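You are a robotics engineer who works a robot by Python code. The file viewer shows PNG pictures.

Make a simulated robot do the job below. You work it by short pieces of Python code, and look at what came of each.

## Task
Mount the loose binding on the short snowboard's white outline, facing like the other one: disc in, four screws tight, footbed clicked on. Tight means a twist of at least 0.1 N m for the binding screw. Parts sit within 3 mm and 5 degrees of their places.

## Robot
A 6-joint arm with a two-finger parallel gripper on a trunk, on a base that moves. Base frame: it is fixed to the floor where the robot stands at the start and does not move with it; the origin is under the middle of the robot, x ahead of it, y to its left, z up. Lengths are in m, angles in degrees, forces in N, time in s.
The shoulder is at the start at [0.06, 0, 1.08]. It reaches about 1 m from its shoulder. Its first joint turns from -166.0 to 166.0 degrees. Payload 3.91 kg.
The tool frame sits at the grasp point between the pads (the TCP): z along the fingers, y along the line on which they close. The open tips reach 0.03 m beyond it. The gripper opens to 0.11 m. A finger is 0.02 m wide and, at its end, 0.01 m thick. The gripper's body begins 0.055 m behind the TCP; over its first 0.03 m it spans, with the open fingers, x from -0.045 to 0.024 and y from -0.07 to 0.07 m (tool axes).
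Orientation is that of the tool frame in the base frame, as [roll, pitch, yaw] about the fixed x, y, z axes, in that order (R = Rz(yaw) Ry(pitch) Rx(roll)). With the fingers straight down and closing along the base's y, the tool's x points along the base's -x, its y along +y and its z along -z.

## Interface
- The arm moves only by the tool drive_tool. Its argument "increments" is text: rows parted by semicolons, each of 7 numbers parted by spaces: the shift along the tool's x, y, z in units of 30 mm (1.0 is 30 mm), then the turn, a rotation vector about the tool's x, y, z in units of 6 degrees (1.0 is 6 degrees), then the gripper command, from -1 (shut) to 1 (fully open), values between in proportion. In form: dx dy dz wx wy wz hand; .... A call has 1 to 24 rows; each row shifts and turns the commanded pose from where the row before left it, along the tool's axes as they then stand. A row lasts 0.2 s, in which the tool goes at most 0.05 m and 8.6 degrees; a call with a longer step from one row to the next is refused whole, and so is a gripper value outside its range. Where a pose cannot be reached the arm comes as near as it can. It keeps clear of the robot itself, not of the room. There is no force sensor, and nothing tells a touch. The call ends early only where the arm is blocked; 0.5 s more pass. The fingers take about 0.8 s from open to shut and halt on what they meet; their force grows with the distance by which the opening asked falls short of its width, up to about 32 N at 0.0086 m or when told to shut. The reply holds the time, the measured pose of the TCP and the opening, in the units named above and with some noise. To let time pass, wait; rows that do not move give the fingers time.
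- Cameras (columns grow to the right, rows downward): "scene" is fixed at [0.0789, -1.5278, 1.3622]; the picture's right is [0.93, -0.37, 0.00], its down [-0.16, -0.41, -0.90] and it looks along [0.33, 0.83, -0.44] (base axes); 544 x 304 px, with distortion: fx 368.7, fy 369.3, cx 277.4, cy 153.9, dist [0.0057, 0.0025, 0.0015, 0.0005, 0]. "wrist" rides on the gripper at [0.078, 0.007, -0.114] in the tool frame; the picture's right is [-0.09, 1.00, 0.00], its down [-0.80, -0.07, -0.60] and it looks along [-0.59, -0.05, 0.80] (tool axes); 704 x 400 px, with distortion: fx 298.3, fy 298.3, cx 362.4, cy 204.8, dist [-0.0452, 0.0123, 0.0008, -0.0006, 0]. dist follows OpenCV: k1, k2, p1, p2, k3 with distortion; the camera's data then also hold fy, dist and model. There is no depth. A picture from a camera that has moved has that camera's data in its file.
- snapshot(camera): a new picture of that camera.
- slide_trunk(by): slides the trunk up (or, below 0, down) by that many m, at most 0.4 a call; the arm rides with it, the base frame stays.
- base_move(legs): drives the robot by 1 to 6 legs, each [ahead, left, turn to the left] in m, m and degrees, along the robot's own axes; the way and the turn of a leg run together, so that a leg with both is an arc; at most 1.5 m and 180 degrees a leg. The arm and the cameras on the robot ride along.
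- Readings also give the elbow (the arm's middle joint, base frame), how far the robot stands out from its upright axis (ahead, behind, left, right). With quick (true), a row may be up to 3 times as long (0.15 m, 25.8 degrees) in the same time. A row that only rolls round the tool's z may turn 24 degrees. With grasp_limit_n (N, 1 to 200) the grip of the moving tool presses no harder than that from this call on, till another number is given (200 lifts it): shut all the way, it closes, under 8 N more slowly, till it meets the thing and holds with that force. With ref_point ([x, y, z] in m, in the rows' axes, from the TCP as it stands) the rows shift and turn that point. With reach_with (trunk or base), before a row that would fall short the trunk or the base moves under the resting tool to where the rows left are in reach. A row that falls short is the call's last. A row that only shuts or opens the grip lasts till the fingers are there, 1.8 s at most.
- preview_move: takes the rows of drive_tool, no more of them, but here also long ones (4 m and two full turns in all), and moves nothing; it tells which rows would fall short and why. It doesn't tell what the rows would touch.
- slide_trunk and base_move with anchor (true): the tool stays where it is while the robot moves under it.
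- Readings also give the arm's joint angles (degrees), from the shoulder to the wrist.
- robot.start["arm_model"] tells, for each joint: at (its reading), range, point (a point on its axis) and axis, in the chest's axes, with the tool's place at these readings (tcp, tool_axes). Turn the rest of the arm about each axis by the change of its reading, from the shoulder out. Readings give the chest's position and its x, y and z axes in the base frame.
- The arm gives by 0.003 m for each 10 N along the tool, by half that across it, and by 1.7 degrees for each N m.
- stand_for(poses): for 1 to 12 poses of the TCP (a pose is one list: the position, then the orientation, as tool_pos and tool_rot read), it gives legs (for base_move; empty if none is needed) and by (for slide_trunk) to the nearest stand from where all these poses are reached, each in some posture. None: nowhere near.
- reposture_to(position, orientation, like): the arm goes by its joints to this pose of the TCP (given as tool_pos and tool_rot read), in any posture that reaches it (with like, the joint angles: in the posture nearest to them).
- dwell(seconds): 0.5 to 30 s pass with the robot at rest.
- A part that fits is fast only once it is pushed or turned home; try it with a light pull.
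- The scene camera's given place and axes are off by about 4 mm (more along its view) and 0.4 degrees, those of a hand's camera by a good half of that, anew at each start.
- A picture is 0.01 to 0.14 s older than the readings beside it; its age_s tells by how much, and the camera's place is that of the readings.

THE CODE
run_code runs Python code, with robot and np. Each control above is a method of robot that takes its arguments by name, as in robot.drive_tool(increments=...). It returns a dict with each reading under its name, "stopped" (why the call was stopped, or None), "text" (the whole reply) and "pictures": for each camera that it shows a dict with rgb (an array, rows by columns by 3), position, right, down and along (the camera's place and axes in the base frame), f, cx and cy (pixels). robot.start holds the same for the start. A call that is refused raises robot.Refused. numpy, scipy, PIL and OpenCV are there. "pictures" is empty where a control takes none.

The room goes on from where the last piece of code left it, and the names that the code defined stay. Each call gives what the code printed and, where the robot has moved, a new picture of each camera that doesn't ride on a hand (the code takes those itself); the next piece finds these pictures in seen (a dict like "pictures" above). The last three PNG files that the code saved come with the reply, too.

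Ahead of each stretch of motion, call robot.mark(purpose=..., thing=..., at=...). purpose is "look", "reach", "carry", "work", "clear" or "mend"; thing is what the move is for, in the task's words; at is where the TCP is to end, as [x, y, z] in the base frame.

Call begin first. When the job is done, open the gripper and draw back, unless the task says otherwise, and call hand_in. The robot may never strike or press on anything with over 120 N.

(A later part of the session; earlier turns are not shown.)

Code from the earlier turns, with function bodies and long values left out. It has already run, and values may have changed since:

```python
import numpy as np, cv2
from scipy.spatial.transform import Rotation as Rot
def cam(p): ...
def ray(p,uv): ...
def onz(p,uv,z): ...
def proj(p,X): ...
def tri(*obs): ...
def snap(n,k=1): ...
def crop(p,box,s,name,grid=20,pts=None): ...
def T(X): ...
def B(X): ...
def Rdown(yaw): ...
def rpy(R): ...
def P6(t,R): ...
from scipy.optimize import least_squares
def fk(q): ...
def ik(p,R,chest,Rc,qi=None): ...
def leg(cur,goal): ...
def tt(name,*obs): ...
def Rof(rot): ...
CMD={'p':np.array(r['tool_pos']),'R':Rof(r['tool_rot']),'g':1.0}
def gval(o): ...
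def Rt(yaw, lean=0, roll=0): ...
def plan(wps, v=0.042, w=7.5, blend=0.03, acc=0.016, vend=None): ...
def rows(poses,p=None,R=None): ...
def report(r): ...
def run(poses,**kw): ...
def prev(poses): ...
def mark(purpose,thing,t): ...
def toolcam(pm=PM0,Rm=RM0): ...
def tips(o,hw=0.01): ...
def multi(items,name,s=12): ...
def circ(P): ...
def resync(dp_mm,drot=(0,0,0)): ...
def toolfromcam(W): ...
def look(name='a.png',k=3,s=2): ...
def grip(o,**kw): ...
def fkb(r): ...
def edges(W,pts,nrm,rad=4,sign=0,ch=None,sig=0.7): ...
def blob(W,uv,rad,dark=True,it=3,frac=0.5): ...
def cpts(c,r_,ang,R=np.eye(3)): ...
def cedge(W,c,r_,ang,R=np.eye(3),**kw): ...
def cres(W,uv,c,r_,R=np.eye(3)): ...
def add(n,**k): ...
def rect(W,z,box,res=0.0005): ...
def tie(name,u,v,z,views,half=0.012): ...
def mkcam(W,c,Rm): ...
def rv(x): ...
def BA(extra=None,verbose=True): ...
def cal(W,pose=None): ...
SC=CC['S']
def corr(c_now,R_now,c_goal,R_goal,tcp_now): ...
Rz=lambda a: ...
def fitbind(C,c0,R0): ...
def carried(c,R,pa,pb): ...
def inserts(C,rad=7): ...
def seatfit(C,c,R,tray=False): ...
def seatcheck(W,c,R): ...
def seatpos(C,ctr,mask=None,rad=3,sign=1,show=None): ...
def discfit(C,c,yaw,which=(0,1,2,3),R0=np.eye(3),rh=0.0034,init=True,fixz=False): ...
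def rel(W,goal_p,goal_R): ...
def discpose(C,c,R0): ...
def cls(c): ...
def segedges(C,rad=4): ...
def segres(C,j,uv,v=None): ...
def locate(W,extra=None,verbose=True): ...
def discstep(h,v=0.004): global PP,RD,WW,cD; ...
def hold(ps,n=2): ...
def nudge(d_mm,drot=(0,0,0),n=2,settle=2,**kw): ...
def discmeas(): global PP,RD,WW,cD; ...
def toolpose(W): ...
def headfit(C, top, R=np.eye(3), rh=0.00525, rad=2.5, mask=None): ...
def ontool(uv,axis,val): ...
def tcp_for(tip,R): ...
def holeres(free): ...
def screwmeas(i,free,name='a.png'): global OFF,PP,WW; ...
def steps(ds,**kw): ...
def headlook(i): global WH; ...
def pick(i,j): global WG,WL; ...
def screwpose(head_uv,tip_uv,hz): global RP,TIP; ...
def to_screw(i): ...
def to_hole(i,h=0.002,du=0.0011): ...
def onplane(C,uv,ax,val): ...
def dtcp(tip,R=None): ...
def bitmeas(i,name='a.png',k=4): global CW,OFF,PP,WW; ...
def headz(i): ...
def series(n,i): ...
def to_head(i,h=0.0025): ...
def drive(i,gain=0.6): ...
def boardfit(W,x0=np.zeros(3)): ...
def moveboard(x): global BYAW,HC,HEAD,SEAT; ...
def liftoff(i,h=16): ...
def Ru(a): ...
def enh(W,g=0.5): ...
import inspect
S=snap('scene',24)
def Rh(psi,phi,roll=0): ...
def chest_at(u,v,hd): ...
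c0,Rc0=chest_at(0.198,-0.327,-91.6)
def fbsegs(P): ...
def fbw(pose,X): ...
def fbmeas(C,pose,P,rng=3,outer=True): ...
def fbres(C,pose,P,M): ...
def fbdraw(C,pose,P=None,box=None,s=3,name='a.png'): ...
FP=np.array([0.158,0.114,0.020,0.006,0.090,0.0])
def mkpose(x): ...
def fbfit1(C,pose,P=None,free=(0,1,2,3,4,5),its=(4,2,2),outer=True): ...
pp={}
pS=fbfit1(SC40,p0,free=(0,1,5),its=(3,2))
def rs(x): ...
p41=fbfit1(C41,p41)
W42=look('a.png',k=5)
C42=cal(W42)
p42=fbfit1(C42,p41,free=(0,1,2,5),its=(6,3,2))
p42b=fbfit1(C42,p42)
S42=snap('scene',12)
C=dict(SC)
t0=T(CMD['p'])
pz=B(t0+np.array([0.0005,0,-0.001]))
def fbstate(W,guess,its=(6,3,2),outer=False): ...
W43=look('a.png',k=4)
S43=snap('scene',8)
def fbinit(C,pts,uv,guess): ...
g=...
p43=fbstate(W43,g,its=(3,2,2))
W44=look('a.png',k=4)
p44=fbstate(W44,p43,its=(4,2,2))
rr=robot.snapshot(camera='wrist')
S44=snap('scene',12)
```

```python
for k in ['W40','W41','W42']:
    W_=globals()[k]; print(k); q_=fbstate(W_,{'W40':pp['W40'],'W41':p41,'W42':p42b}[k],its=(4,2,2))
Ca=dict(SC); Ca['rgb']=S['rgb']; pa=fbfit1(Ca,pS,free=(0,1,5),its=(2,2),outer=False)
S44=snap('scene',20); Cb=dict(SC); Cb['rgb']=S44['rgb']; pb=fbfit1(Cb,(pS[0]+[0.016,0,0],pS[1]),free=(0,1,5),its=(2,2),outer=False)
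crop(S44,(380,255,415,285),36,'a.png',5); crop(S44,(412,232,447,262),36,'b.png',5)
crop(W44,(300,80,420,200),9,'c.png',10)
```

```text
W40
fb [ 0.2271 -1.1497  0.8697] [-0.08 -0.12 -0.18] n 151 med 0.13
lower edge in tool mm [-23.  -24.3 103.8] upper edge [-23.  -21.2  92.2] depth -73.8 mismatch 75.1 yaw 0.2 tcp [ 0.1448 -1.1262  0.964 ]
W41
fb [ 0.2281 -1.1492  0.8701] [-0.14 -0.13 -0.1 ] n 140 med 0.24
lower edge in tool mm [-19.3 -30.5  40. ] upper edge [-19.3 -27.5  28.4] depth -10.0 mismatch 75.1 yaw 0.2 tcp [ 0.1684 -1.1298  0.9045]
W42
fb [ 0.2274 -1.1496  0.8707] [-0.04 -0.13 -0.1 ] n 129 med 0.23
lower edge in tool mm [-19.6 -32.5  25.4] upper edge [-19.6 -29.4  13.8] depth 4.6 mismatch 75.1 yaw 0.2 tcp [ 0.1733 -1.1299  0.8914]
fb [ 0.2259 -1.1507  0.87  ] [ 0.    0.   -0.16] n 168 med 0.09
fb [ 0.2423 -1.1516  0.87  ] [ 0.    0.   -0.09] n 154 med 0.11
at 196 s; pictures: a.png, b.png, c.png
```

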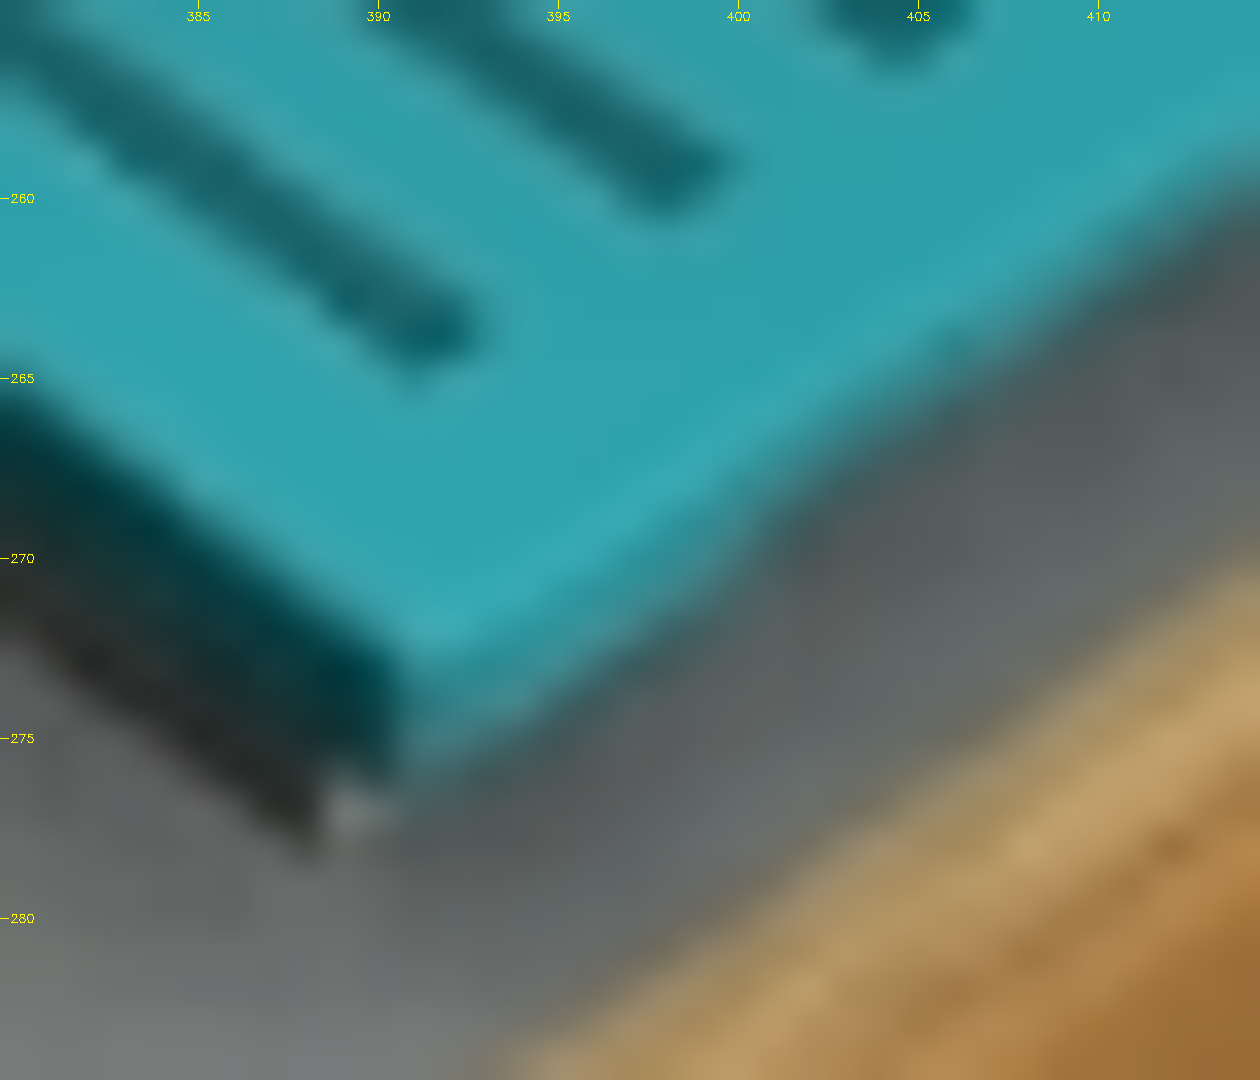

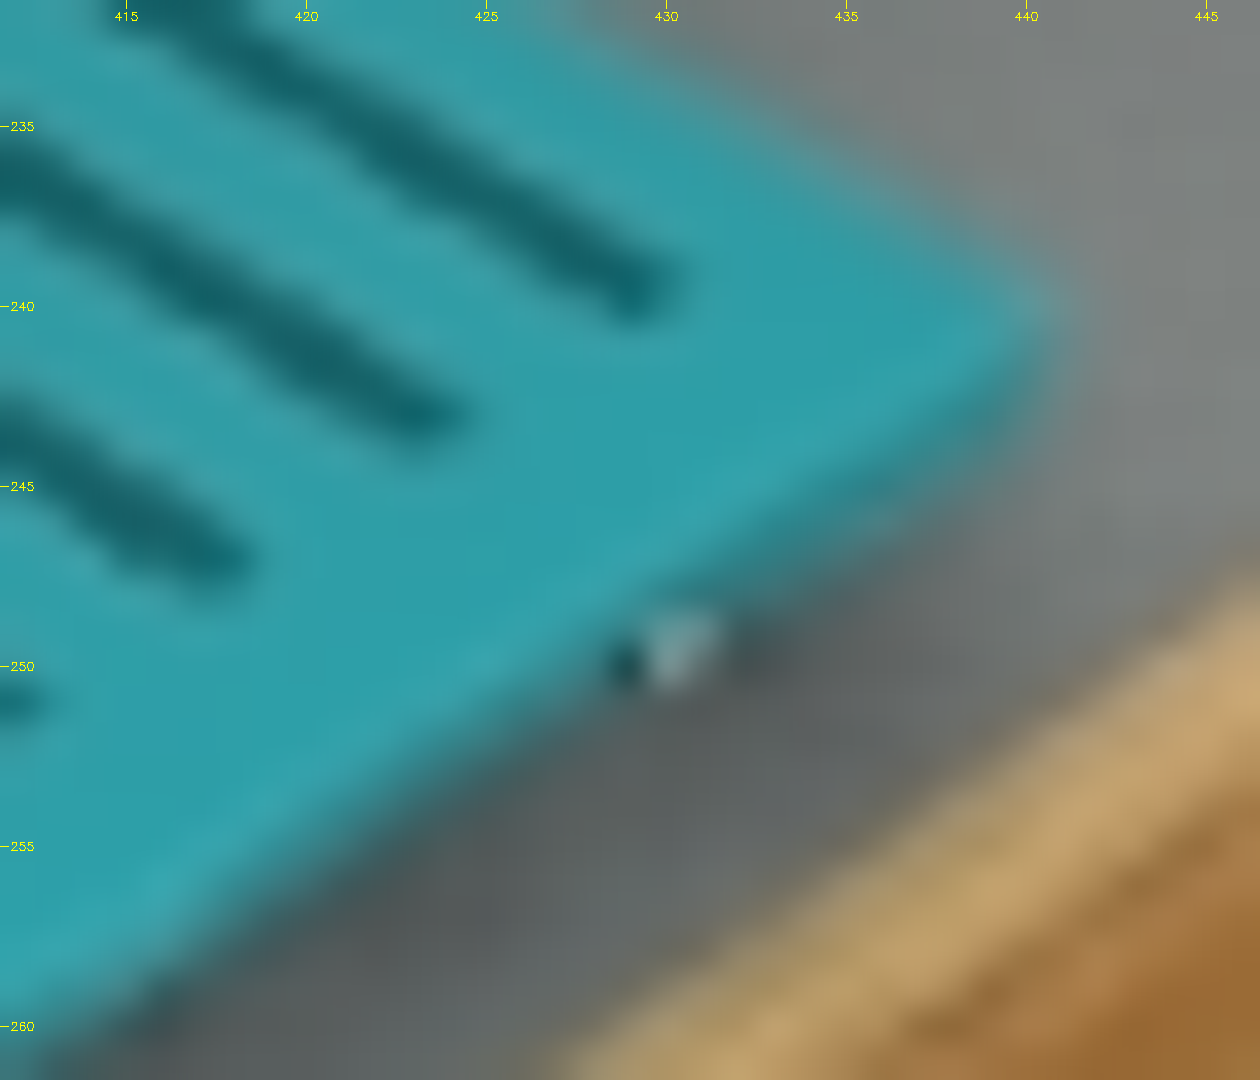

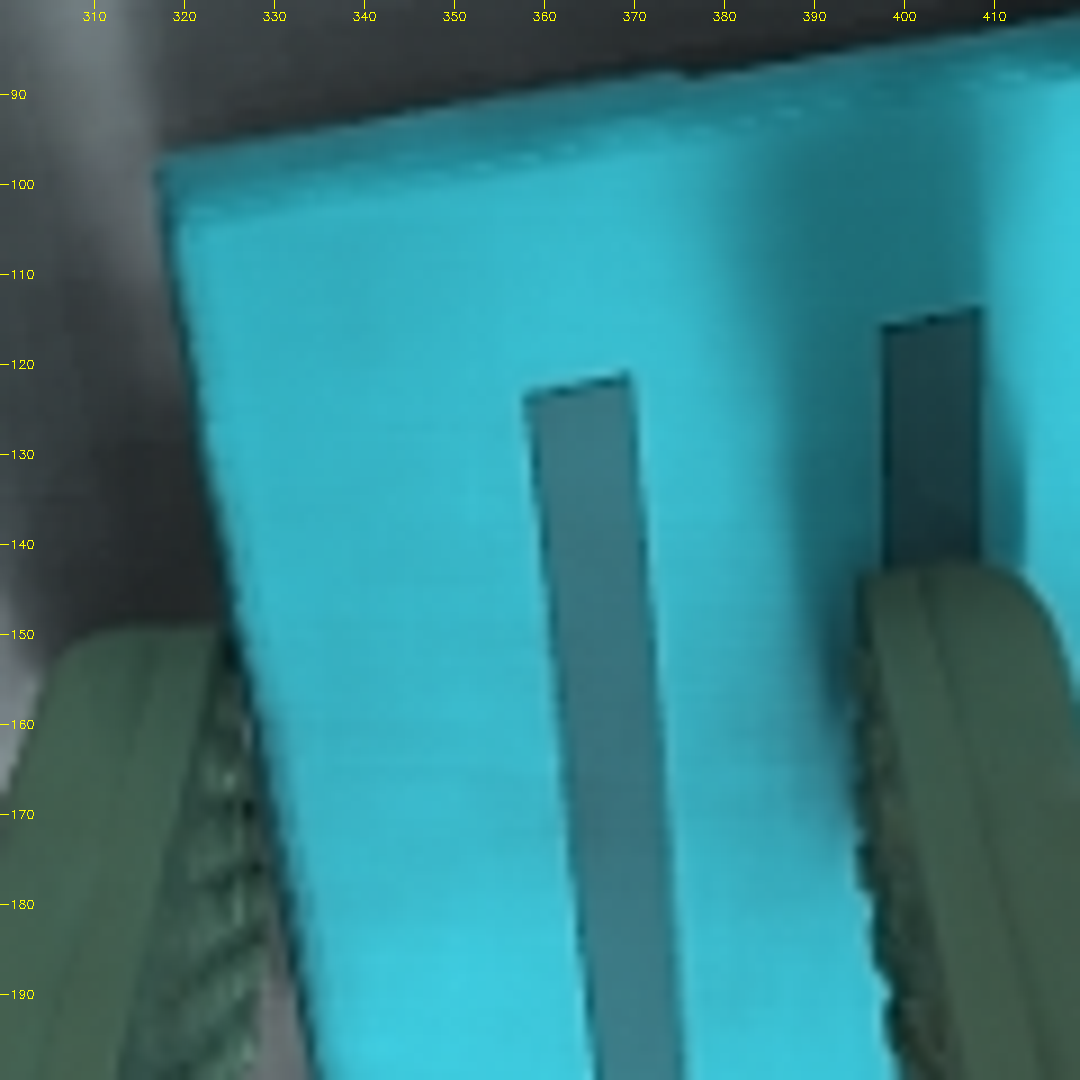

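```python
for z in (0.850,0.8513):
    print(T(onz(Cb,[(388.3,278.5),(390.3,277.5),(429.3,250.9),(431.3,249.9)],z)))
print('corners top',T(onz(Cb,[(390.7,273.0),(440.6,240.5),(395.2,213.4)],0.870)))
print('disc rail end bottoms',T(onz(Ca,[(320.2,248.8),(322.0,248.0),(337.6,239.5),(339.3,238.6)],0.8513)))
C44=cal(W44); print('near side: corner, step',onplane(C44,[(316.7,97),(375,87.6),(377,88.2),(318.7,103.5),(603,56.5),(588,55),(548,60.5)],1,-1.1503+0.057))
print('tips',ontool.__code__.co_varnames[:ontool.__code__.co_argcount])
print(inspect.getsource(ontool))
# furniture on the floor
print('floor',T(onz(SC,[(107,158),(27,184),(275,152),(290,152),(84,100)],0.0)))
```

```text
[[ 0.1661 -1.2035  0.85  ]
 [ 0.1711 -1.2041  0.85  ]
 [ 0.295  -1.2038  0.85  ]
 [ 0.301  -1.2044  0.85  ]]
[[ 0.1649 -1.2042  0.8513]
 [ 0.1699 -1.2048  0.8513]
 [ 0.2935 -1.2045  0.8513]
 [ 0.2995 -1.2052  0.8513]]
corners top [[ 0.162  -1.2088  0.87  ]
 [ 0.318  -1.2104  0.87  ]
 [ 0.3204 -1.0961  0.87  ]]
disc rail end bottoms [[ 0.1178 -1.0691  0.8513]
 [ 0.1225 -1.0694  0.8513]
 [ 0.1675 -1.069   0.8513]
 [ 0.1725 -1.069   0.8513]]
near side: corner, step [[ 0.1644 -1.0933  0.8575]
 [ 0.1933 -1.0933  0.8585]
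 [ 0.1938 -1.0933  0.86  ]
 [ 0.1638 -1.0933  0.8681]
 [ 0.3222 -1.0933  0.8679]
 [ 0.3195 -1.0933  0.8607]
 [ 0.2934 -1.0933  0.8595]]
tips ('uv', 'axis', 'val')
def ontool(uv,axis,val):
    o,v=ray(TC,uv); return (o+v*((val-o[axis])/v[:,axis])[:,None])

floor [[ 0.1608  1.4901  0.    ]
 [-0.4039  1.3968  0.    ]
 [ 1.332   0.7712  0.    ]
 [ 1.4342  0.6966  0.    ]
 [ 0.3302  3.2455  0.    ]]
at 196 s; pictures: none, as the robot has not moved
```

```python
mark('mend','footbed',(0.135,-1.13,0.888))
t0=T(CMD['p']); TD0=t0.copy(); R=CMD['R']
ps=[(B(t0+np.array([du,0,dz])*1e-3),R,gval(0.040)) for du,dz in [(-2,0),(-6,-0.3),(-11,-0.8),(-16,-1),(-19,-1)]]
r=run(ps)
W45=look('a.png',k=3); C=cal(W45)
best=None
for du in np.arange(0,-0.02,-0.002):
    g=(p44[0]+[du,0,0],p44[1]); M=fbmeas(C,g,FP,2,False); sc=len(M)
    if best is None or sc>best[0]: best=(sc,g)
p45=fbstate(W45,best[1],its=(4,2,2)); fbdraw(C,p45,box=(240,40,640,260),s=3.5)
```

```text
t 197.5 stopped None tcp [ 0.1565 -1.1313  0.8905] err mm [ 1.5 -0.3  3. ] rot err [-0.  -0.4 -0.2] open 0.0407 q [0.8, 76.5, 0.0, 25.2, 15.6, 79.2, -5.2]
cam-derived tcp [ 0.1561 -1.1301  0.8915] vs cmd mm [1.1 0.9 4. ] [ 0.02 -0.4  -0.17]
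fb [ 0.2395 -1.1492  0.8699] [-0.03 -0.12  0.59] n 140 med 0.28
lower edge in tool mm [-19.6  -4.6  33.4] upper edge [-19.6  -1.5  21.8] depth -3.4 mismatch 74.7 yaw 0.8 tcp [ 0.1562 -1.1304  0.8912]
at 198 s; pictures: scene, a.png
```

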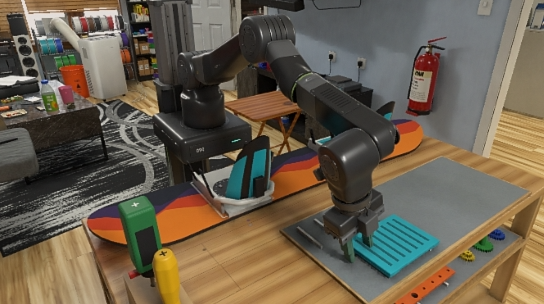

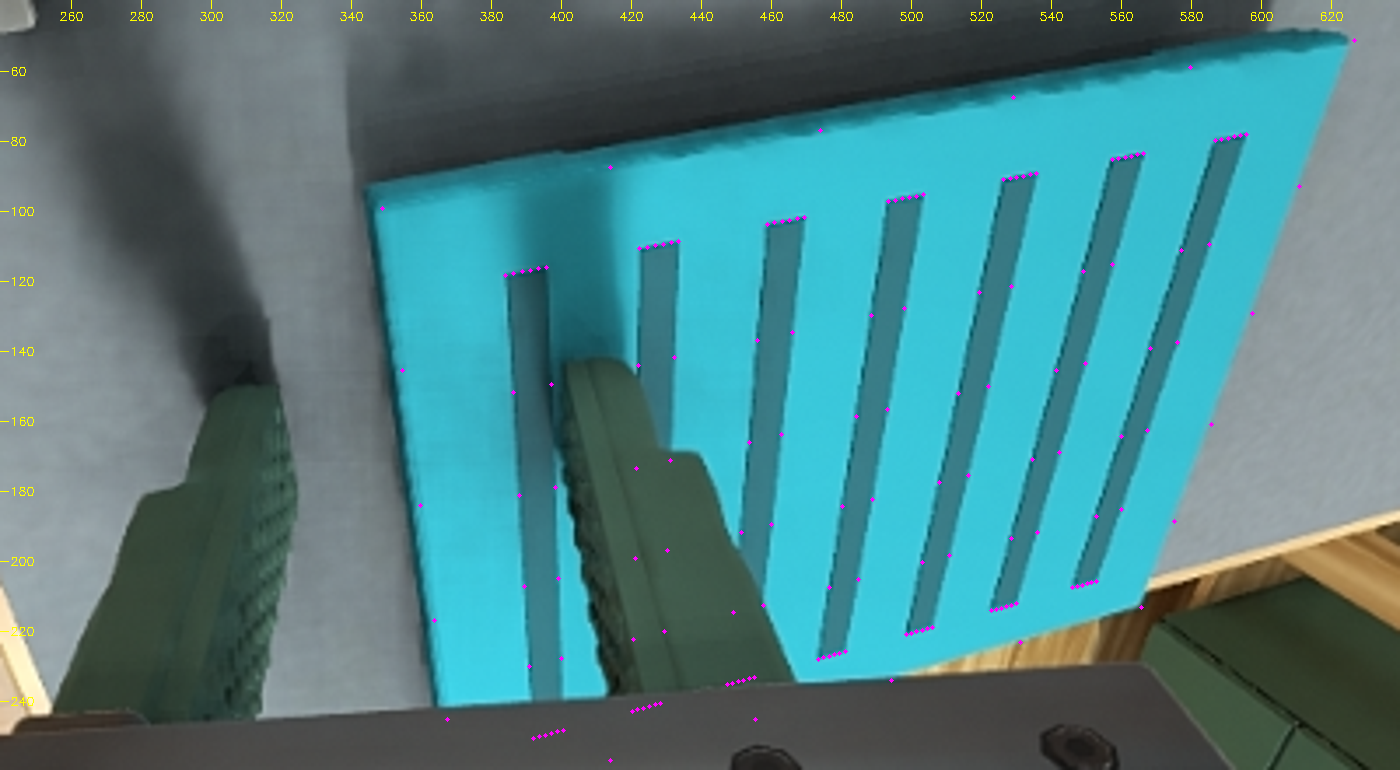

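```python
q=np.array([0.8,76.5,25.2,15.6,79.2,-5.2])
for t,R in [((0.295,-1.13,0.905),Rh(0,100)),((0.28,-1.13,0.89),Rh(0,100)),((0.29,-1.13,0.94),Rh(0,110)),((0.25,-1.13,1.0),Rh(0,118)),((0.21,-1.13,1.02),Rh(0,118))]:
    q,e=ik(B(t),R,c0,Rc0,q); print(t,q,e)
q1=q.copy()
for bu,bv,hd in [(-0.10,-0.08,-91.6),(-0.18,-0.12,-91.6),(-0.05,-0.0,-91.6)]:
    c1,Rc1=chest_at(bu,bv,hd); q=q1.copy(); print('base',bu,bv)
    for t,R in [((0.0,-0.8,1.12),Rh(10,118)),((0.02,-0.65,1.1),Rh(45,135)),((0.09,-0.58,1.0),Rh(88.4,155)),((0.089,-0.62,0.866),Rh(88.4,180)),((0.087,-0.648,0.885),Rh(88.4,180)),((0.087,-0.68,0.94),Rh(88.4,140)),((0.085,-0.757,0.9),Rh(88.4,95))]:
        q,e=ik(B(t),R,c1,Rc1,q); print('  ',t,q,e)
mark('mend','footbed',(0.295,-1.13,0.907))
R=CMD['R']; g40=gval(0.040)
ps=[(B([u,-1.131,z]),R,g40) for u,z in [(0.158,0.8935),(0.166,0.8955),(0.174,0.8955),(0.181,0.8955),(0.186,0.8955)]]
keep=dict(CMD); CMD['p'],CMD['R'],CMD['g']=ps[-1]
ps2=plan([((0.190,-1.131,0.918),Rh(0,78),0.045),((0.27,-1.131,0.922),Rh(0,96),0.096),((0.296,-1.131,0.908),Rh(0,100),0.096)],v=0.028,w=6,blend=0.012,acc=0.010)
CMD.update(keep); ps=ps+ps2
for p_,R_,g_ in ps:
    o=(g_+1)*0.055; print(T(p_).round(4),round(o,3),[T(p_+R_@np.array([0,s*(o/2+e),0.03]))[[0,2]].round(4).tolist() for s in(-1,1) for e in (0.011,)])
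prev(ps)
```

```text
(0.295, -1.13, 0.905) [-16.7  77.7  24.5  -9.8  80.6  16.9] 0.0
(0.28, -1.13, 0.89) [-15.6  78.3  25.8  -9.9  78.6  16.1] 0.0
(0.29, -1.13, 0.94) [-18.6  77.6  22.2 -19.1  86.6  19.2] 0.0
(0.25, -1.13, 1.0) [-17.4  74.6  22.  -26.8  91.5  17. ] 0.0
(0.21, -1.13, 1.02) [-14.4  72.2  24.  -27.2  90.5  14.2] 0.0
base -0.1 -0.08
   (0.0, -0.8, 1.12) [-23.4  53.9  44.6 -27.3  88.   14.4] 0.0
   (0.02, -0.65, 1.1) [-34.7  31.9  97.9 -56.9  55.6  24.3] 0.0
   (0.09, -0.58, 1.0) [ -29.6   40.7  125.1 -145.9   52.9   81.3] 0.0
   (0.089, -0.62, 0.866) [ -27.2   78.1  111.1 -152.5   98.1   94.2] 0.0
   (0.087, -0.648, 0.885) [ -24.8   74.6  109.1 -155.2   93.3   91.5] 0.0
   (0.087, -0.68, 0.94) [ -21.2   48.2  107.2 -144.    28.1   71.4] 0.0
   (0.085, -0.757, 0.9) [  -9.2   59.    68.9 -164.   -44.9   88. ] 0.2179
base -0.18 -0.12
   (0.0, -0.8, 1.12) [-31.2  52.5  47.2 -26.2  90.4  21.7] 0.0
   (0.02, -0.65, 1.1) [-45.9  33.1  95.3 -52.2  63.5  28.9] 0.0
   (0.09, -0.58, 1.0) [ -47.5   42.   122.7 -125.6   55.3   76.3] 0.0
   (0.089, -0.62, 0.866) [ -43.7   77.4  109.6 -136.1   95.    94.9] 0.0
   (0.087, -0.648, 0.885) [ -40.2   74.4  108.1 -139.8   91.8   91.6] 0.0
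   (0.087, -0.68, 0.94) [ -35.    48.9  107.6 -125.9   32.8   65. ] 0.0
   (0.085, -0.757, 0.9) [ -17.1   58.1   70.9 -164.   -43.7   95.7] 0.226
base -0.05 -0.0
   (0.0, -0.8, 1.12) [-17.5  67.   19.  -28.   96.4   3.3] 0.0
   (0.02, -0.65, 1.1) [-25.1  37.6  88.2 -57.3  51.4  15. ] 0.0
   (0.09, -0.58, 1.0) [ -15.6   42.5  115.9 -159.6   44.3   81.8] 0.0
   (0.089, -0.62, 0.866) [ -15.1   76.9  102.2 -164.    89.1   89.8] 0.016
   (0.087, -0.648, 0.885) [ -14.3   74.1   99.6 -164.    83.8   88.3] 0.0288
   (0.087, -0.68, 0.94) [ -11.9   51.7   96.1 -151.4   19.3   70.6] 0.0
   (0.085, -0.757, 0.9) [  -3.9   66.3   52.7 -164.   -53.9   84.6] 0.2374
[ 0.158  -1.131   0.8935] 0.04 [[0.1358, 0.8565], [0.1957, 0.8725]]
[ 0.166  -1.131   0.8955] 0.04 [[0.1438, 0.8585], [0.2037, 0.8745]]
[ 0.174  -1.131   0.8955] 0.04 [[0.1518, 0.8585], [0.2117, 0.8745]]
[ 0.181  -1.131   0.8955] 0.04 [[0.1588, 0.8585], [0.2187, 0.8745]]
[ 0.186  -1.131   0.8955] 0.04 [[0.1638, 0.8585], [0.2237, 0.8745]]
[ 0.1871 -1.131   0.9014] 0.041 [[0.1637, 0.8646], [0.2251, 0.8801]]
[ 0.1915 -1.131   0.9137] 0.045 [[0.1652, 0.8774], [0.2303, 0.8913]]
[ 0.2102 -1.131   0.919 ] 0.058 [[0.1745, 0.8841], [0.2536, 0.8944]]
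[ 0.2332 -1.131   0.9202] 0.073 [[0.1871, 0.8883], [0.2816, 0.8921]]
[ 0.2562 -1.131   0.9213] 0.087 [[0.2002, 0.8941], [0.3092, 0.8886]]
[ 0.2777 -1.131   0.9176] 0.096 [[0.2155, 0.8952], [0.3325, 0.8805]]
[ 0.2907 -1.131   0.9109] 0.096 [[0.2276, 0.8907], [0.3441, 0.8718]]
[ 0.296 -1.131  0.908] 0.096 [[0.2327, 0.8887], [0.3489, 0.8682]]
every row is in reach
at 198 s; pictures: scene
```

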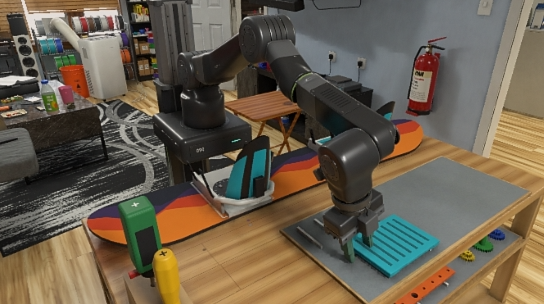

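```python
r=run(hold(ps,1),grasp_limit_n=10)
def fbsearch(C,pose,dus=(0,),dvs=(0,),dzs=(0,),pits=(0,)):
    best=None
    for du in dus:
      for dv in dvs:
        for dz in dzs:
          for pt in pits:
            g=(pose[0]+[du,dv,dz],Rot.from_euler('y',pt,degrees=True).as_matrix()@pose[1]); M=fbmeas(C,g,FP,2,False); sc=len(M)
            if best is None or sc>best[0]: best=(sc,g)
    return best[1]
W46=look('a.png',k=4); C=cal(W46)
g=fbsearch(C,(np.array([0.252,-1.1495,0.8645]),Rot.from_euler('y',-1.7,degrees=True).as_matrix()),np.arange(-0.008,0.009,0.002),(-.002,0,.002))
p46=fbfit1(C,g,its=(4,2,2),outer=False); fbdraw(C,p46,box=(100,30,560,280),s=3); print(T(toolpose(W46)[0]))
S46=snap('scene',10); crop(S46,(330,195,460,290),10,'b.png',10)
```

```text
t 200.5 stopped None tcp [ 0.2952 -1.1306  0.9076] err mm [-0.8  0.4 -0.4] rot err [-0.2  0.3 -0.2] open 0.0962 q [-16.8, 76.7, 0.0, 25.7, -10.0, 80.2, 17.5]
cam-derived tcp [ 0.2957 -1.1301  0.9078] vs cmd mm [-0.3  0.9 -0.2] [-0.27  0.12 -0.34]
fb [ 0.2537 -1.151   0.8644] [-0.1  -2.49 -1.06] n 144 med 0.19
[ 0.2956 -1.1303  0.9078]
at 201 s; pictures: scene, a.png, b.png
```

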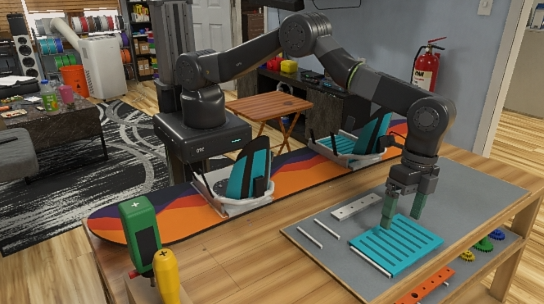

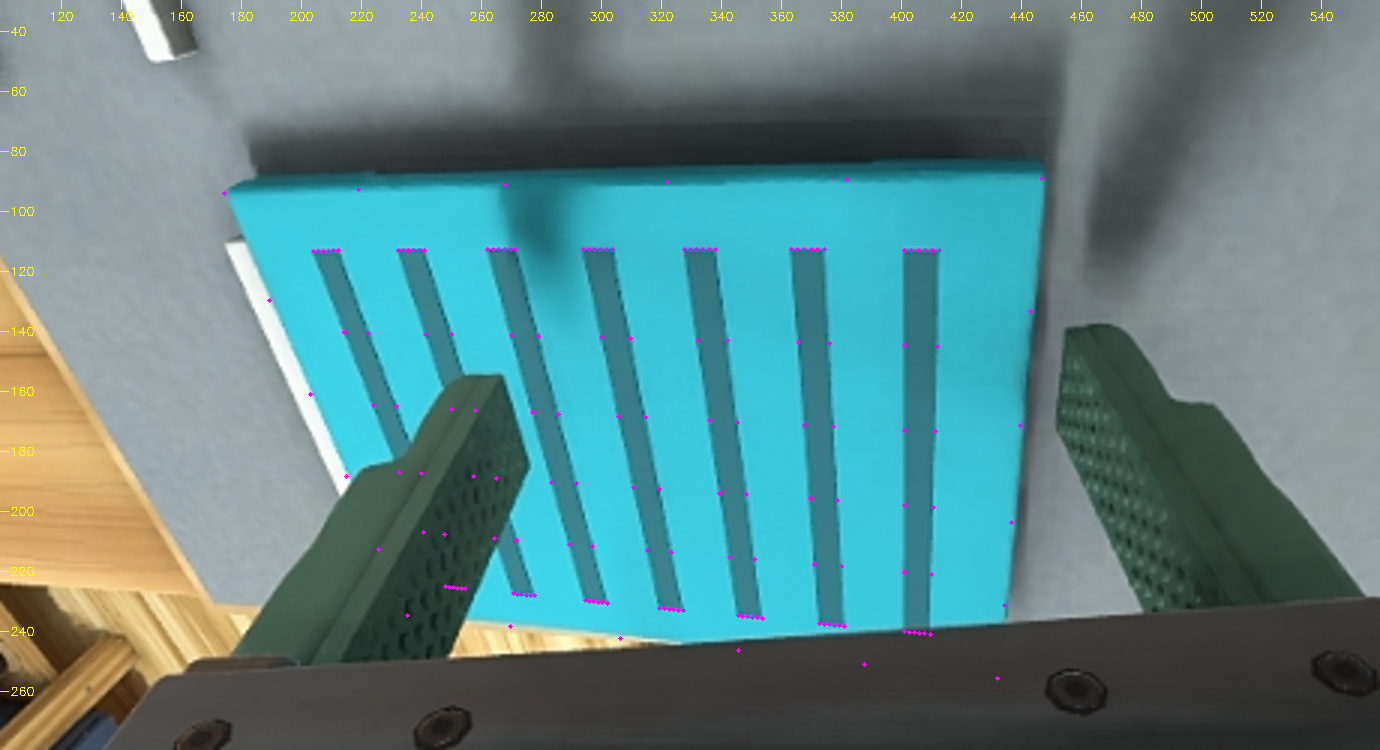

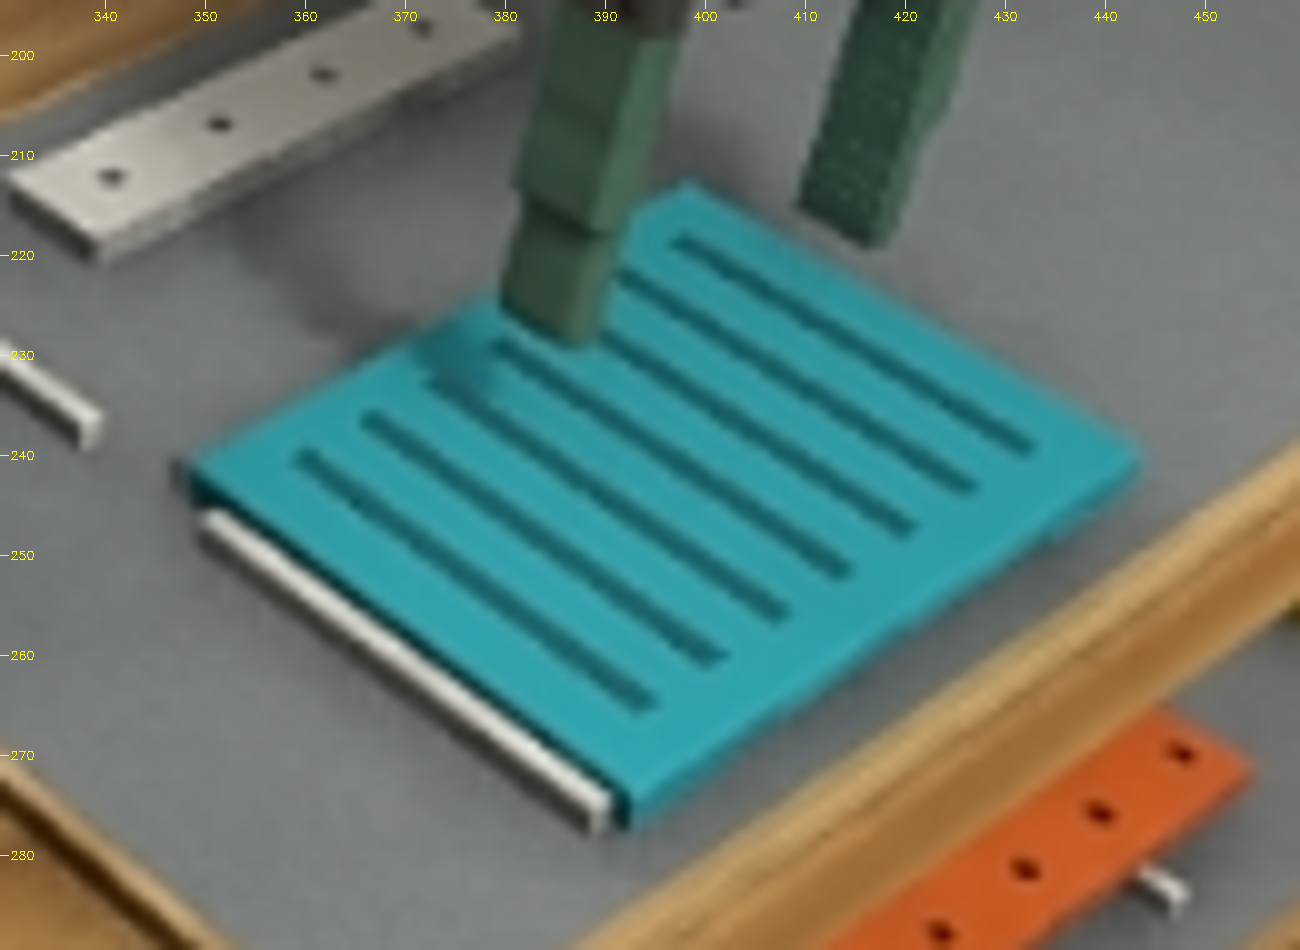

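```python
C46=cal(W46)
for z in (0.855,0.8575): print('rail outer top edge',T(onz(C46,[(175,110.5),(212.5,193)],z)))
print('footbed ends',[T(fbw(p46,[[x,y,-0.012]])[0]).round(4) for x in(-.079,.079) for y in (.057,-.057)])
Cb=dict(SC); Cb['rgb']=S46['rgb']; print('scene rail top',T(onz(Cb,[(349.3,246.3),(351.3,245.2),(388.2,275.6),(390.4,274.2)],0.8575)))
mark('mend','footbed',(0.278,-1.13,0.886))
r=steps([[-0.3,0,-6],[-1,0,-13],[-2.5,0,-18],[-5,0,-20.5],[-7,0,-21],[-7,0,-21]])
W47=look('a.png',k=4); C=cal(W47)
g=fbsearch(C,p46,np.arange(-0.006,0.003,0.002),(-.002,0,.002))
p47=fbfit1(C,g,its=(4,2,2),outer=False); print('tcp',T(toolpose(W47)[0]),'rel',(T(toolpose(W47)[0])-p47[0]),'before',(T(toolpose(W46)[0])-p46[0]))
crop(W47,(380,70,560,230),6,'a.png',20)
S47=snap('scene',10); crop(S47,(380,200,450,260),14,'b.png',10)
```

```text
rail outer top edge [[ 0.1654 -1.1045  0.855 ]
 [ 0.1649 -1.1696  0.855 ]]
rail outer top edge [[ 0.1678 -1.1037  0.8575]
 [ 0.1673 -1.1678  0.8575]]
footbed ends [array([ 0.1763, -1.0926,  0.8489]), array([ 0.1742, -1.2066,  0.8491]), array([ 0.3342, -1.0955,  0.8558]), array([ 0.332 , -1.2095,  0.856 ])]
scene rail top [[ 0.166  -1.1037  0.8575]
 [ 0.1718 -1.1037  0.8575]
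 [ 0.1648 -1.203   0.8575]
 [ 0.171  -1.2031  0.8575]]
t 202.0 stopped None tcp [ 0.2897 -1.1312  0.8882] err mm [ 0.7 -0.2  1.2] rot err [-0.1 -0.3 -0.1] open 0.0966 q [-16.2, 78.0, 0.0, 26.2, -9.6, 78.3, 16.9]
cam-derived tcp [ 0.29   -1.1305  0.888 ] vs cmd mm [1.  0.5 1. ] [-0.07 -0.34 -0.07]
fb [ 0.2533 -1.1518  0.8647] [-0.   -2.46 -0.86] n 126 med 0.21
tcp [ 0.29   -1.1306  0.8881] rel [0.0366 0.0212 0.0234] before [0.0419 0.0208 0.0433]
at 202 s; pictures: scene, a.png, b.png
```

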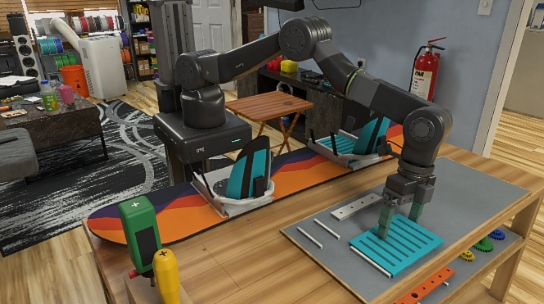

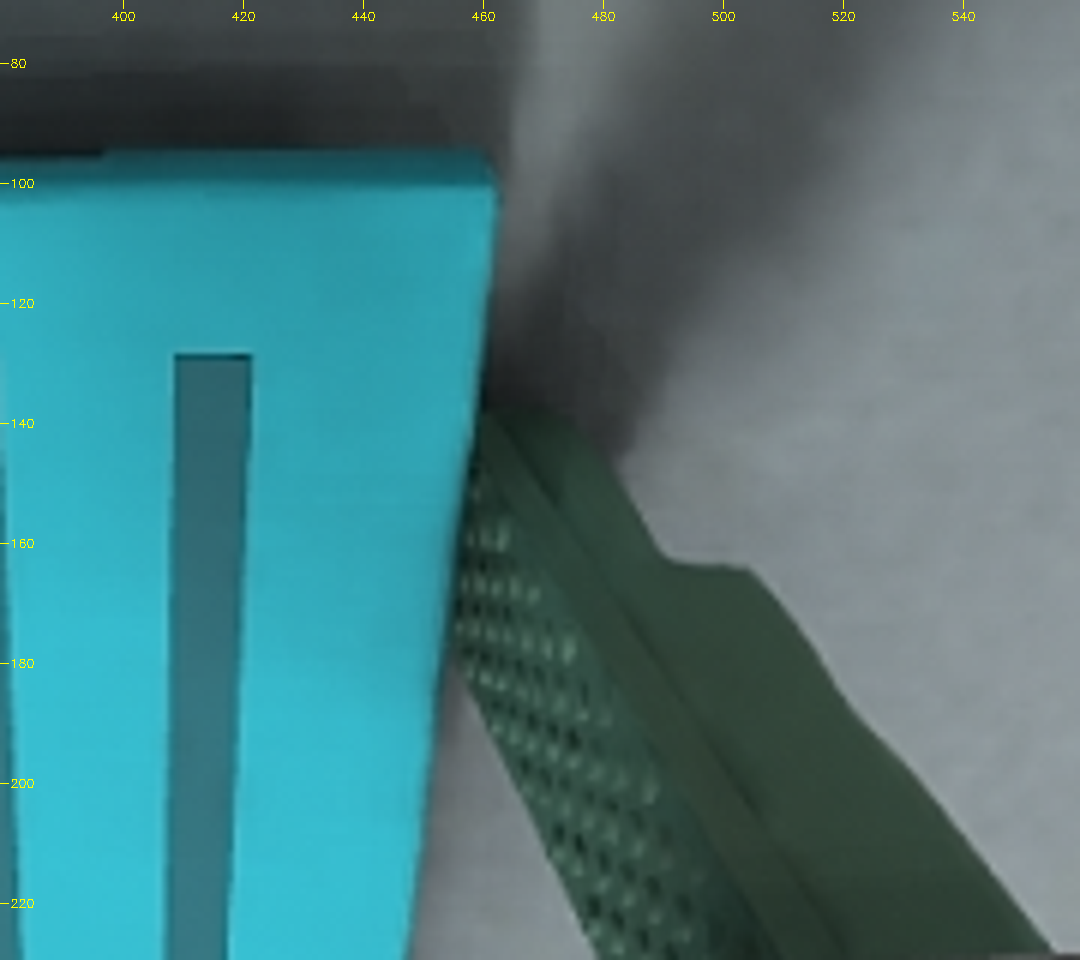

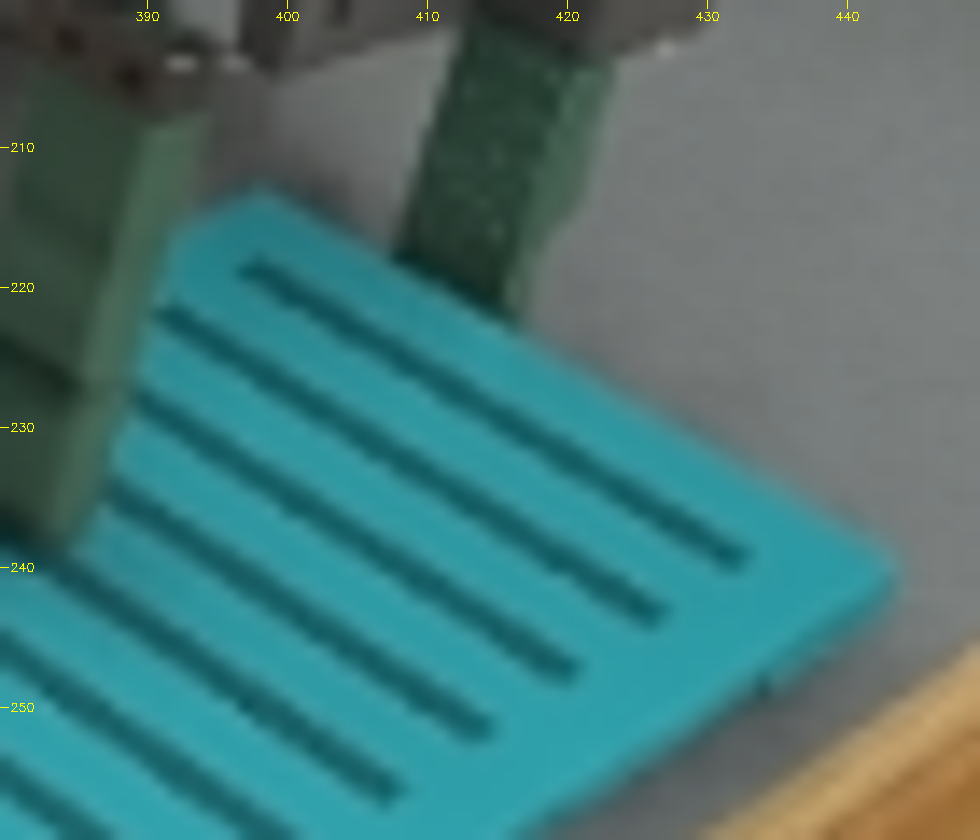

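```python
mark('work','footbed',(0.288,-1.13,0.925))
GO=0.096; LFB=0.158; SS=0.0075
def axes(th): t=np.radians(th); return np.array([np.cos(t),0,np.sin(t)]),np.array([-np.sin(t),0,np.cos(t)])
def hand(phi): t=np.radians(phi); return np.array([-np.cos(t),0,-np.sin(t)]),np.array([np.sin(t),0,-np.cos(t)])   # f, y
f_,y_=hand(80); TCP0=np.array([0.2873,-1.131,0.8870])          # commanded pose at which the stop is just met
E0=TCP0+(0.03-0.0045)*f_+GO/2*y_; a_,b_=axes(2.4); Q=E0-LFB*a_+SS*b_; print(E0,Q)
def pry(th,phi,d,dl,g=GO):
    a,b=axes(th); f,y=hand(phi); E=Q+LFB*a-SS*b
    return (B(E+(d-0.03)*f-(g/2+dl)*y),Rh(0,180-phi),gval(g))
ps=[(B([0.2860,-1.131,0.8870]),Rh(0,100),gval(GO)),(B([0.2838,-1.131,0.8870]),Rh(0,100),gval(GO))]
ps+=[pry(th,phi,0.0045,0.0035) for th,phi in [(2.6,80),(3.4,79.6),(4.8,78.6),(6.8,77.2),(9,75.6),(11.2,74),(13,72.7),(14,72)]]
for p_ in ps: print(T(p_[0]).round(4))
r=run(ps,grasp_limit_n=5)
def fbB(W,th,its=(5,3,2),guess=None):
    C=cal(W); p,R=toolpose(W)
    if guess is None:
        best=None
        for t in np.arange(th-3,th+2.1,1.0):
            a,b=axes(t)
            for da in (-.003,0,.003):
                c=Q+(LFB/2+da)*a+(0.0145-SS)*b; c[1]=-1.1515; g=(c,Rot.from_euler('y',-t,degrees=True).as_matrix()); sc=len(fbmeas(C,g,FP,2,False))
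                if best is None or sc>best[0]: best=(sc,g)
        guess=best[1]
    pose=fbfit1(C,guess,its=its,outer=False)
    E=fbw(pose,[[FP[0]/2,0,-0.0125]])[0]; e=R.T@(E-p); ax=R.T@B(-pose[1][:,0])
    print('lower edge in tool mm',(e*1e3).round(1),'mismatch',np.degrees(np.arctan2(-ax[1],ax[2])).round(1),'yaw',np.degrees(np.arcsin(ax[0])).round(1),'tcp',T(p)); return pose
print('before'); fbB(W47,2.4,guess=p47)
W48=look('a.png',k=3); p48=fbB(W48,14); fbdraw(cal(W48),p48,box=(100,30,560,280),s=3)
S48=snap('scene',6); crop(S48,(330,185,470,290),9,'b.png',10)
```

```text
[ 0.3301 -1.131   0.8536] [ 0.172  -1.131   0.8544]
[ 0.286 -1.131  0.887]
[ 0.2838 -1.131   0.887 ]
[ 0.2839 -1.131   0.8882]
[ 0.2841 -1.131   0.8907]
[ 0.2846 -1.131   0.8954]
[ 0.2852 -1.131   0.902 ]
[ 0.2857 -1.131   0.9092]
[ 0.2859 -1.131   0.9165]
[ 0.286  -1.131   0.9223]
[ 0.286  -1.131   0.9255]
t 204.5 stopped None tcp [ 0.2864 -1.1313  0.9276] err mm [ 0.4 -0.3  2.1] rot err [-0.2 -0.3 -0.2] open 0.0966 q [-18.0, 76.9, 0.0, 24.6, -17.1, 83.7, 19.4]
before
fb [ 0.2533 -1.1518  0.8647] [-0.   -2.46 -0.87] n 126 med 0.2
lower edge in tool mm [-22.3  47.7  24.8] mismatch 77.9 yaw 0.8 tcp [ 0.29   -1.1306  0.8881]
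cam-derived tcp [ 0.288  -1.1314  0.9269] vs cmd mm [ 2.  -0.4  1.3] [-0.24 -0.24 -0.11]
fb [ 0.2487 -1.1514  0.8841] [ -0.08 -16.03   0.08] n 158 med 0.23
lower edge in tool mm [-19.7  48.8  19.3] mismatch 56.2 yaw -0.1 tcp [ 0.2876 -1.1314  0.9271]
at 204 s; pictures: scene, a.png, b.png
```

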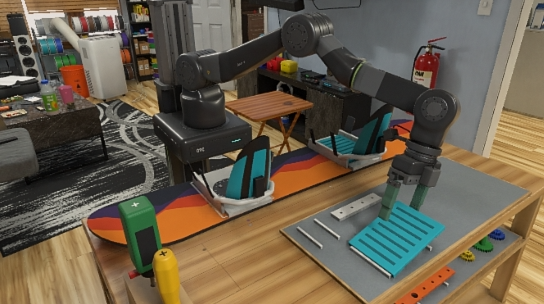

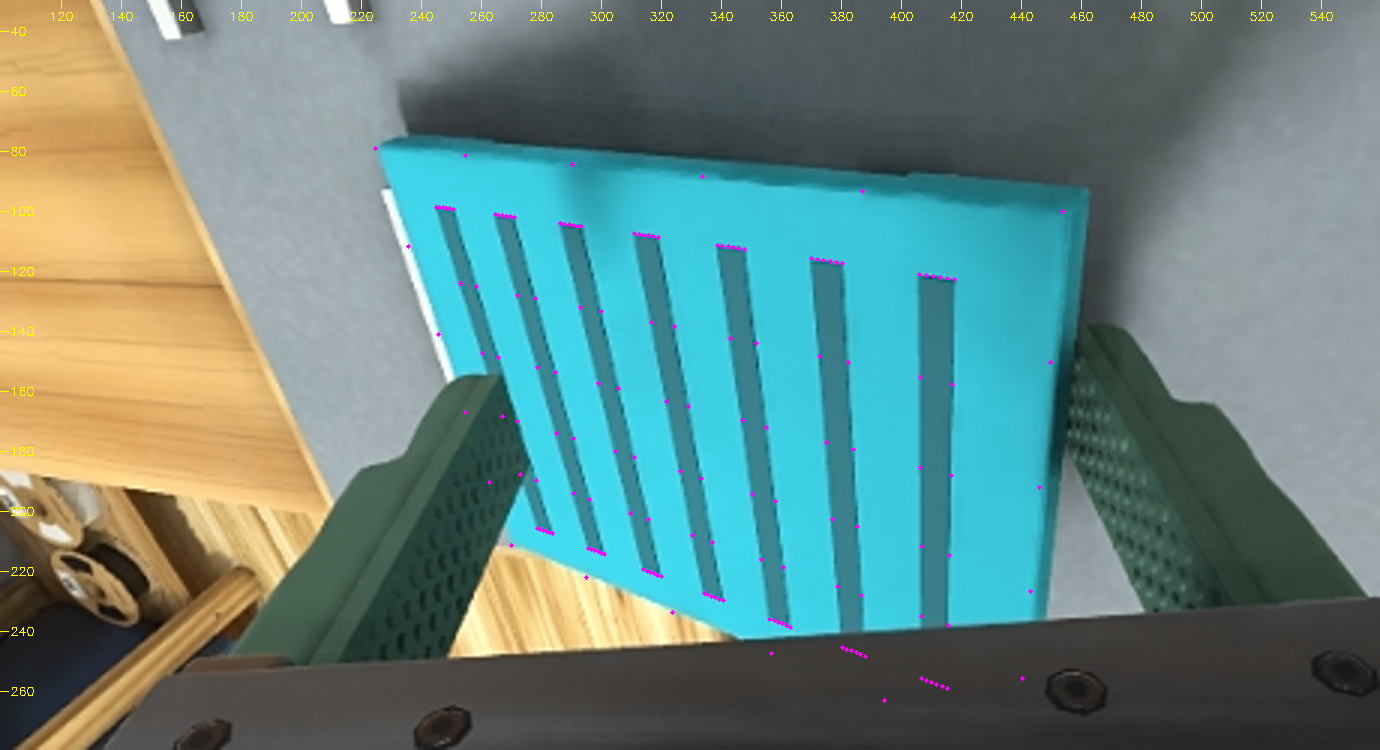

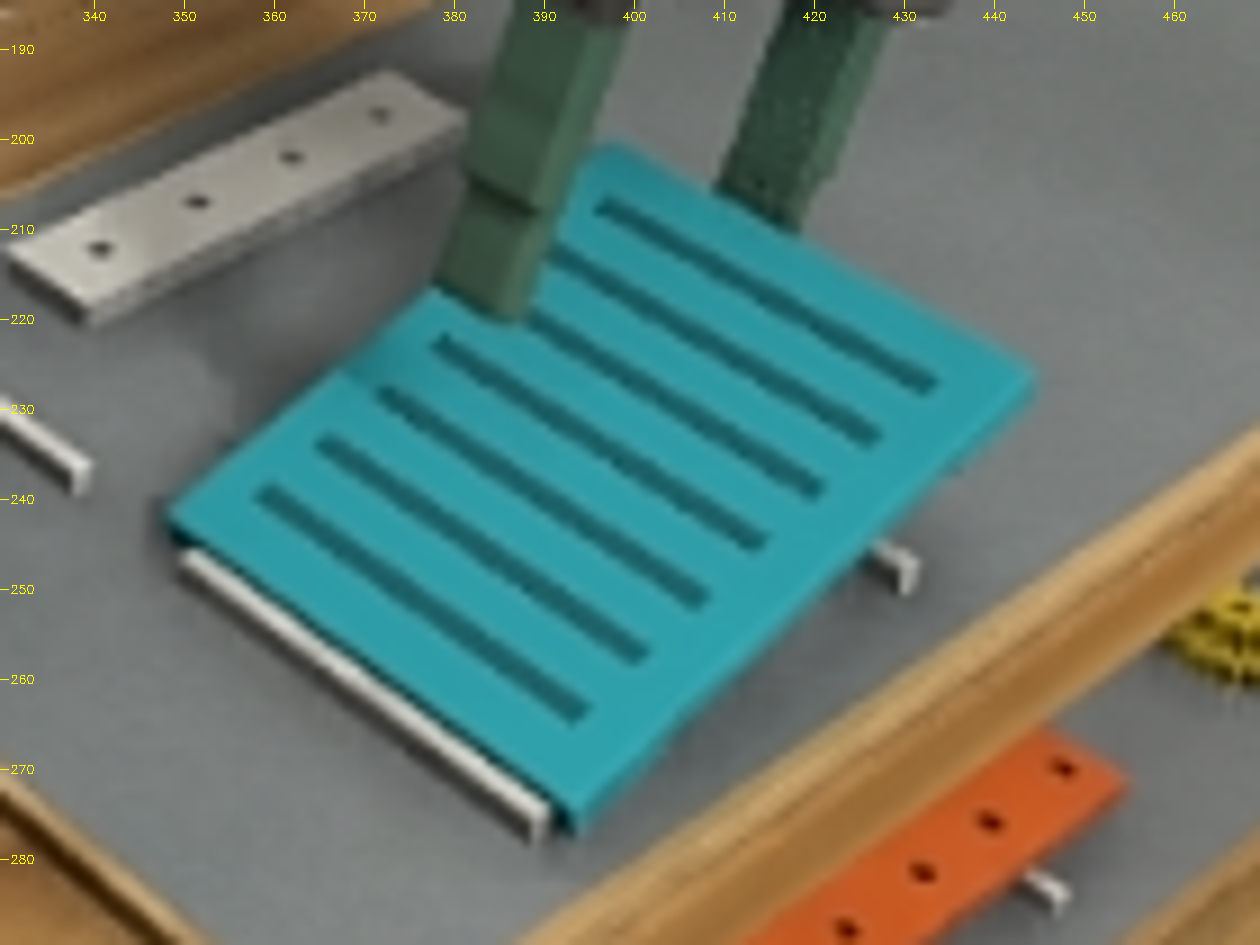

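```python
mark('work','footbed',(0.258,-1.13,1.0))
sch=[(17.5,71,.011,.0,.096),(21,69.5,.013,0,.096),(25.5,68,.015,0,.096),(30.5,66.5,.017,0,.092),(35.5,65,.018,0,.084),(40.5,64,.019,0,.073),(45.5,63,.0195,0,.060),(50,62.3,.020,0,.047),(54,62,.020,0,.035),(57,62,.020,0,.026),(58.5,62,.020,0,.021),(58.5,62,.020,0,.021),(58.5,62,.020,0,.021)]
ps=[pry(*s) for s in sch]
print(np.array([T(p_[0]) for p_ in ps]).round(4)); prev(ps)
r=run(ps,grasp_limit_n=12)
W49=look('a.png',k=3); S49=snap('scene',10); crop(S49,(320,150,470,290),7,'b.png',10)
```

```text
[[ 0.2857 -1.131   0.9284]
 [ 0.2832 -1.131   0.9368]
 [ 0.2789 -1.131   0.9476]
 [ 0.2749 -1.131   0.9584]
 [ 0.272  -1.131   0.9687]
 [ 0.269  -1.131   0.9772]
 [ 0.2661 -1.131   0.9848]
 [ 0.2631 -1.131   0.9904]
 [ 0.2601 -1.131   0.9949]
 [ 0.2575 -1.131   0.9978]
 [ 0.2563 -1.131   0.999 ]
 [ 0.2563 -1.131   0.999 ]
 [ 0.2563 -1.131   0.999 ]]
every row is in reach
t 207.6 stopped None tcp [ 0.257  -1.1297  0.9996] err mm [0.7 1.3 0.6] rot err [0.2 0.2 0.1] open 0.0603 q [-17.9, 74.1, 0.0, 22.6, -26.9, 91.6, 17.6]
cam-derived tcp [ 0.2575 -1.1295  0.9996] vs cmd mm [1.1 1.5 0.6] [ 0.01 -0.07  0.13]
at 209 s; pictures: scene, a.png, b.png
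```

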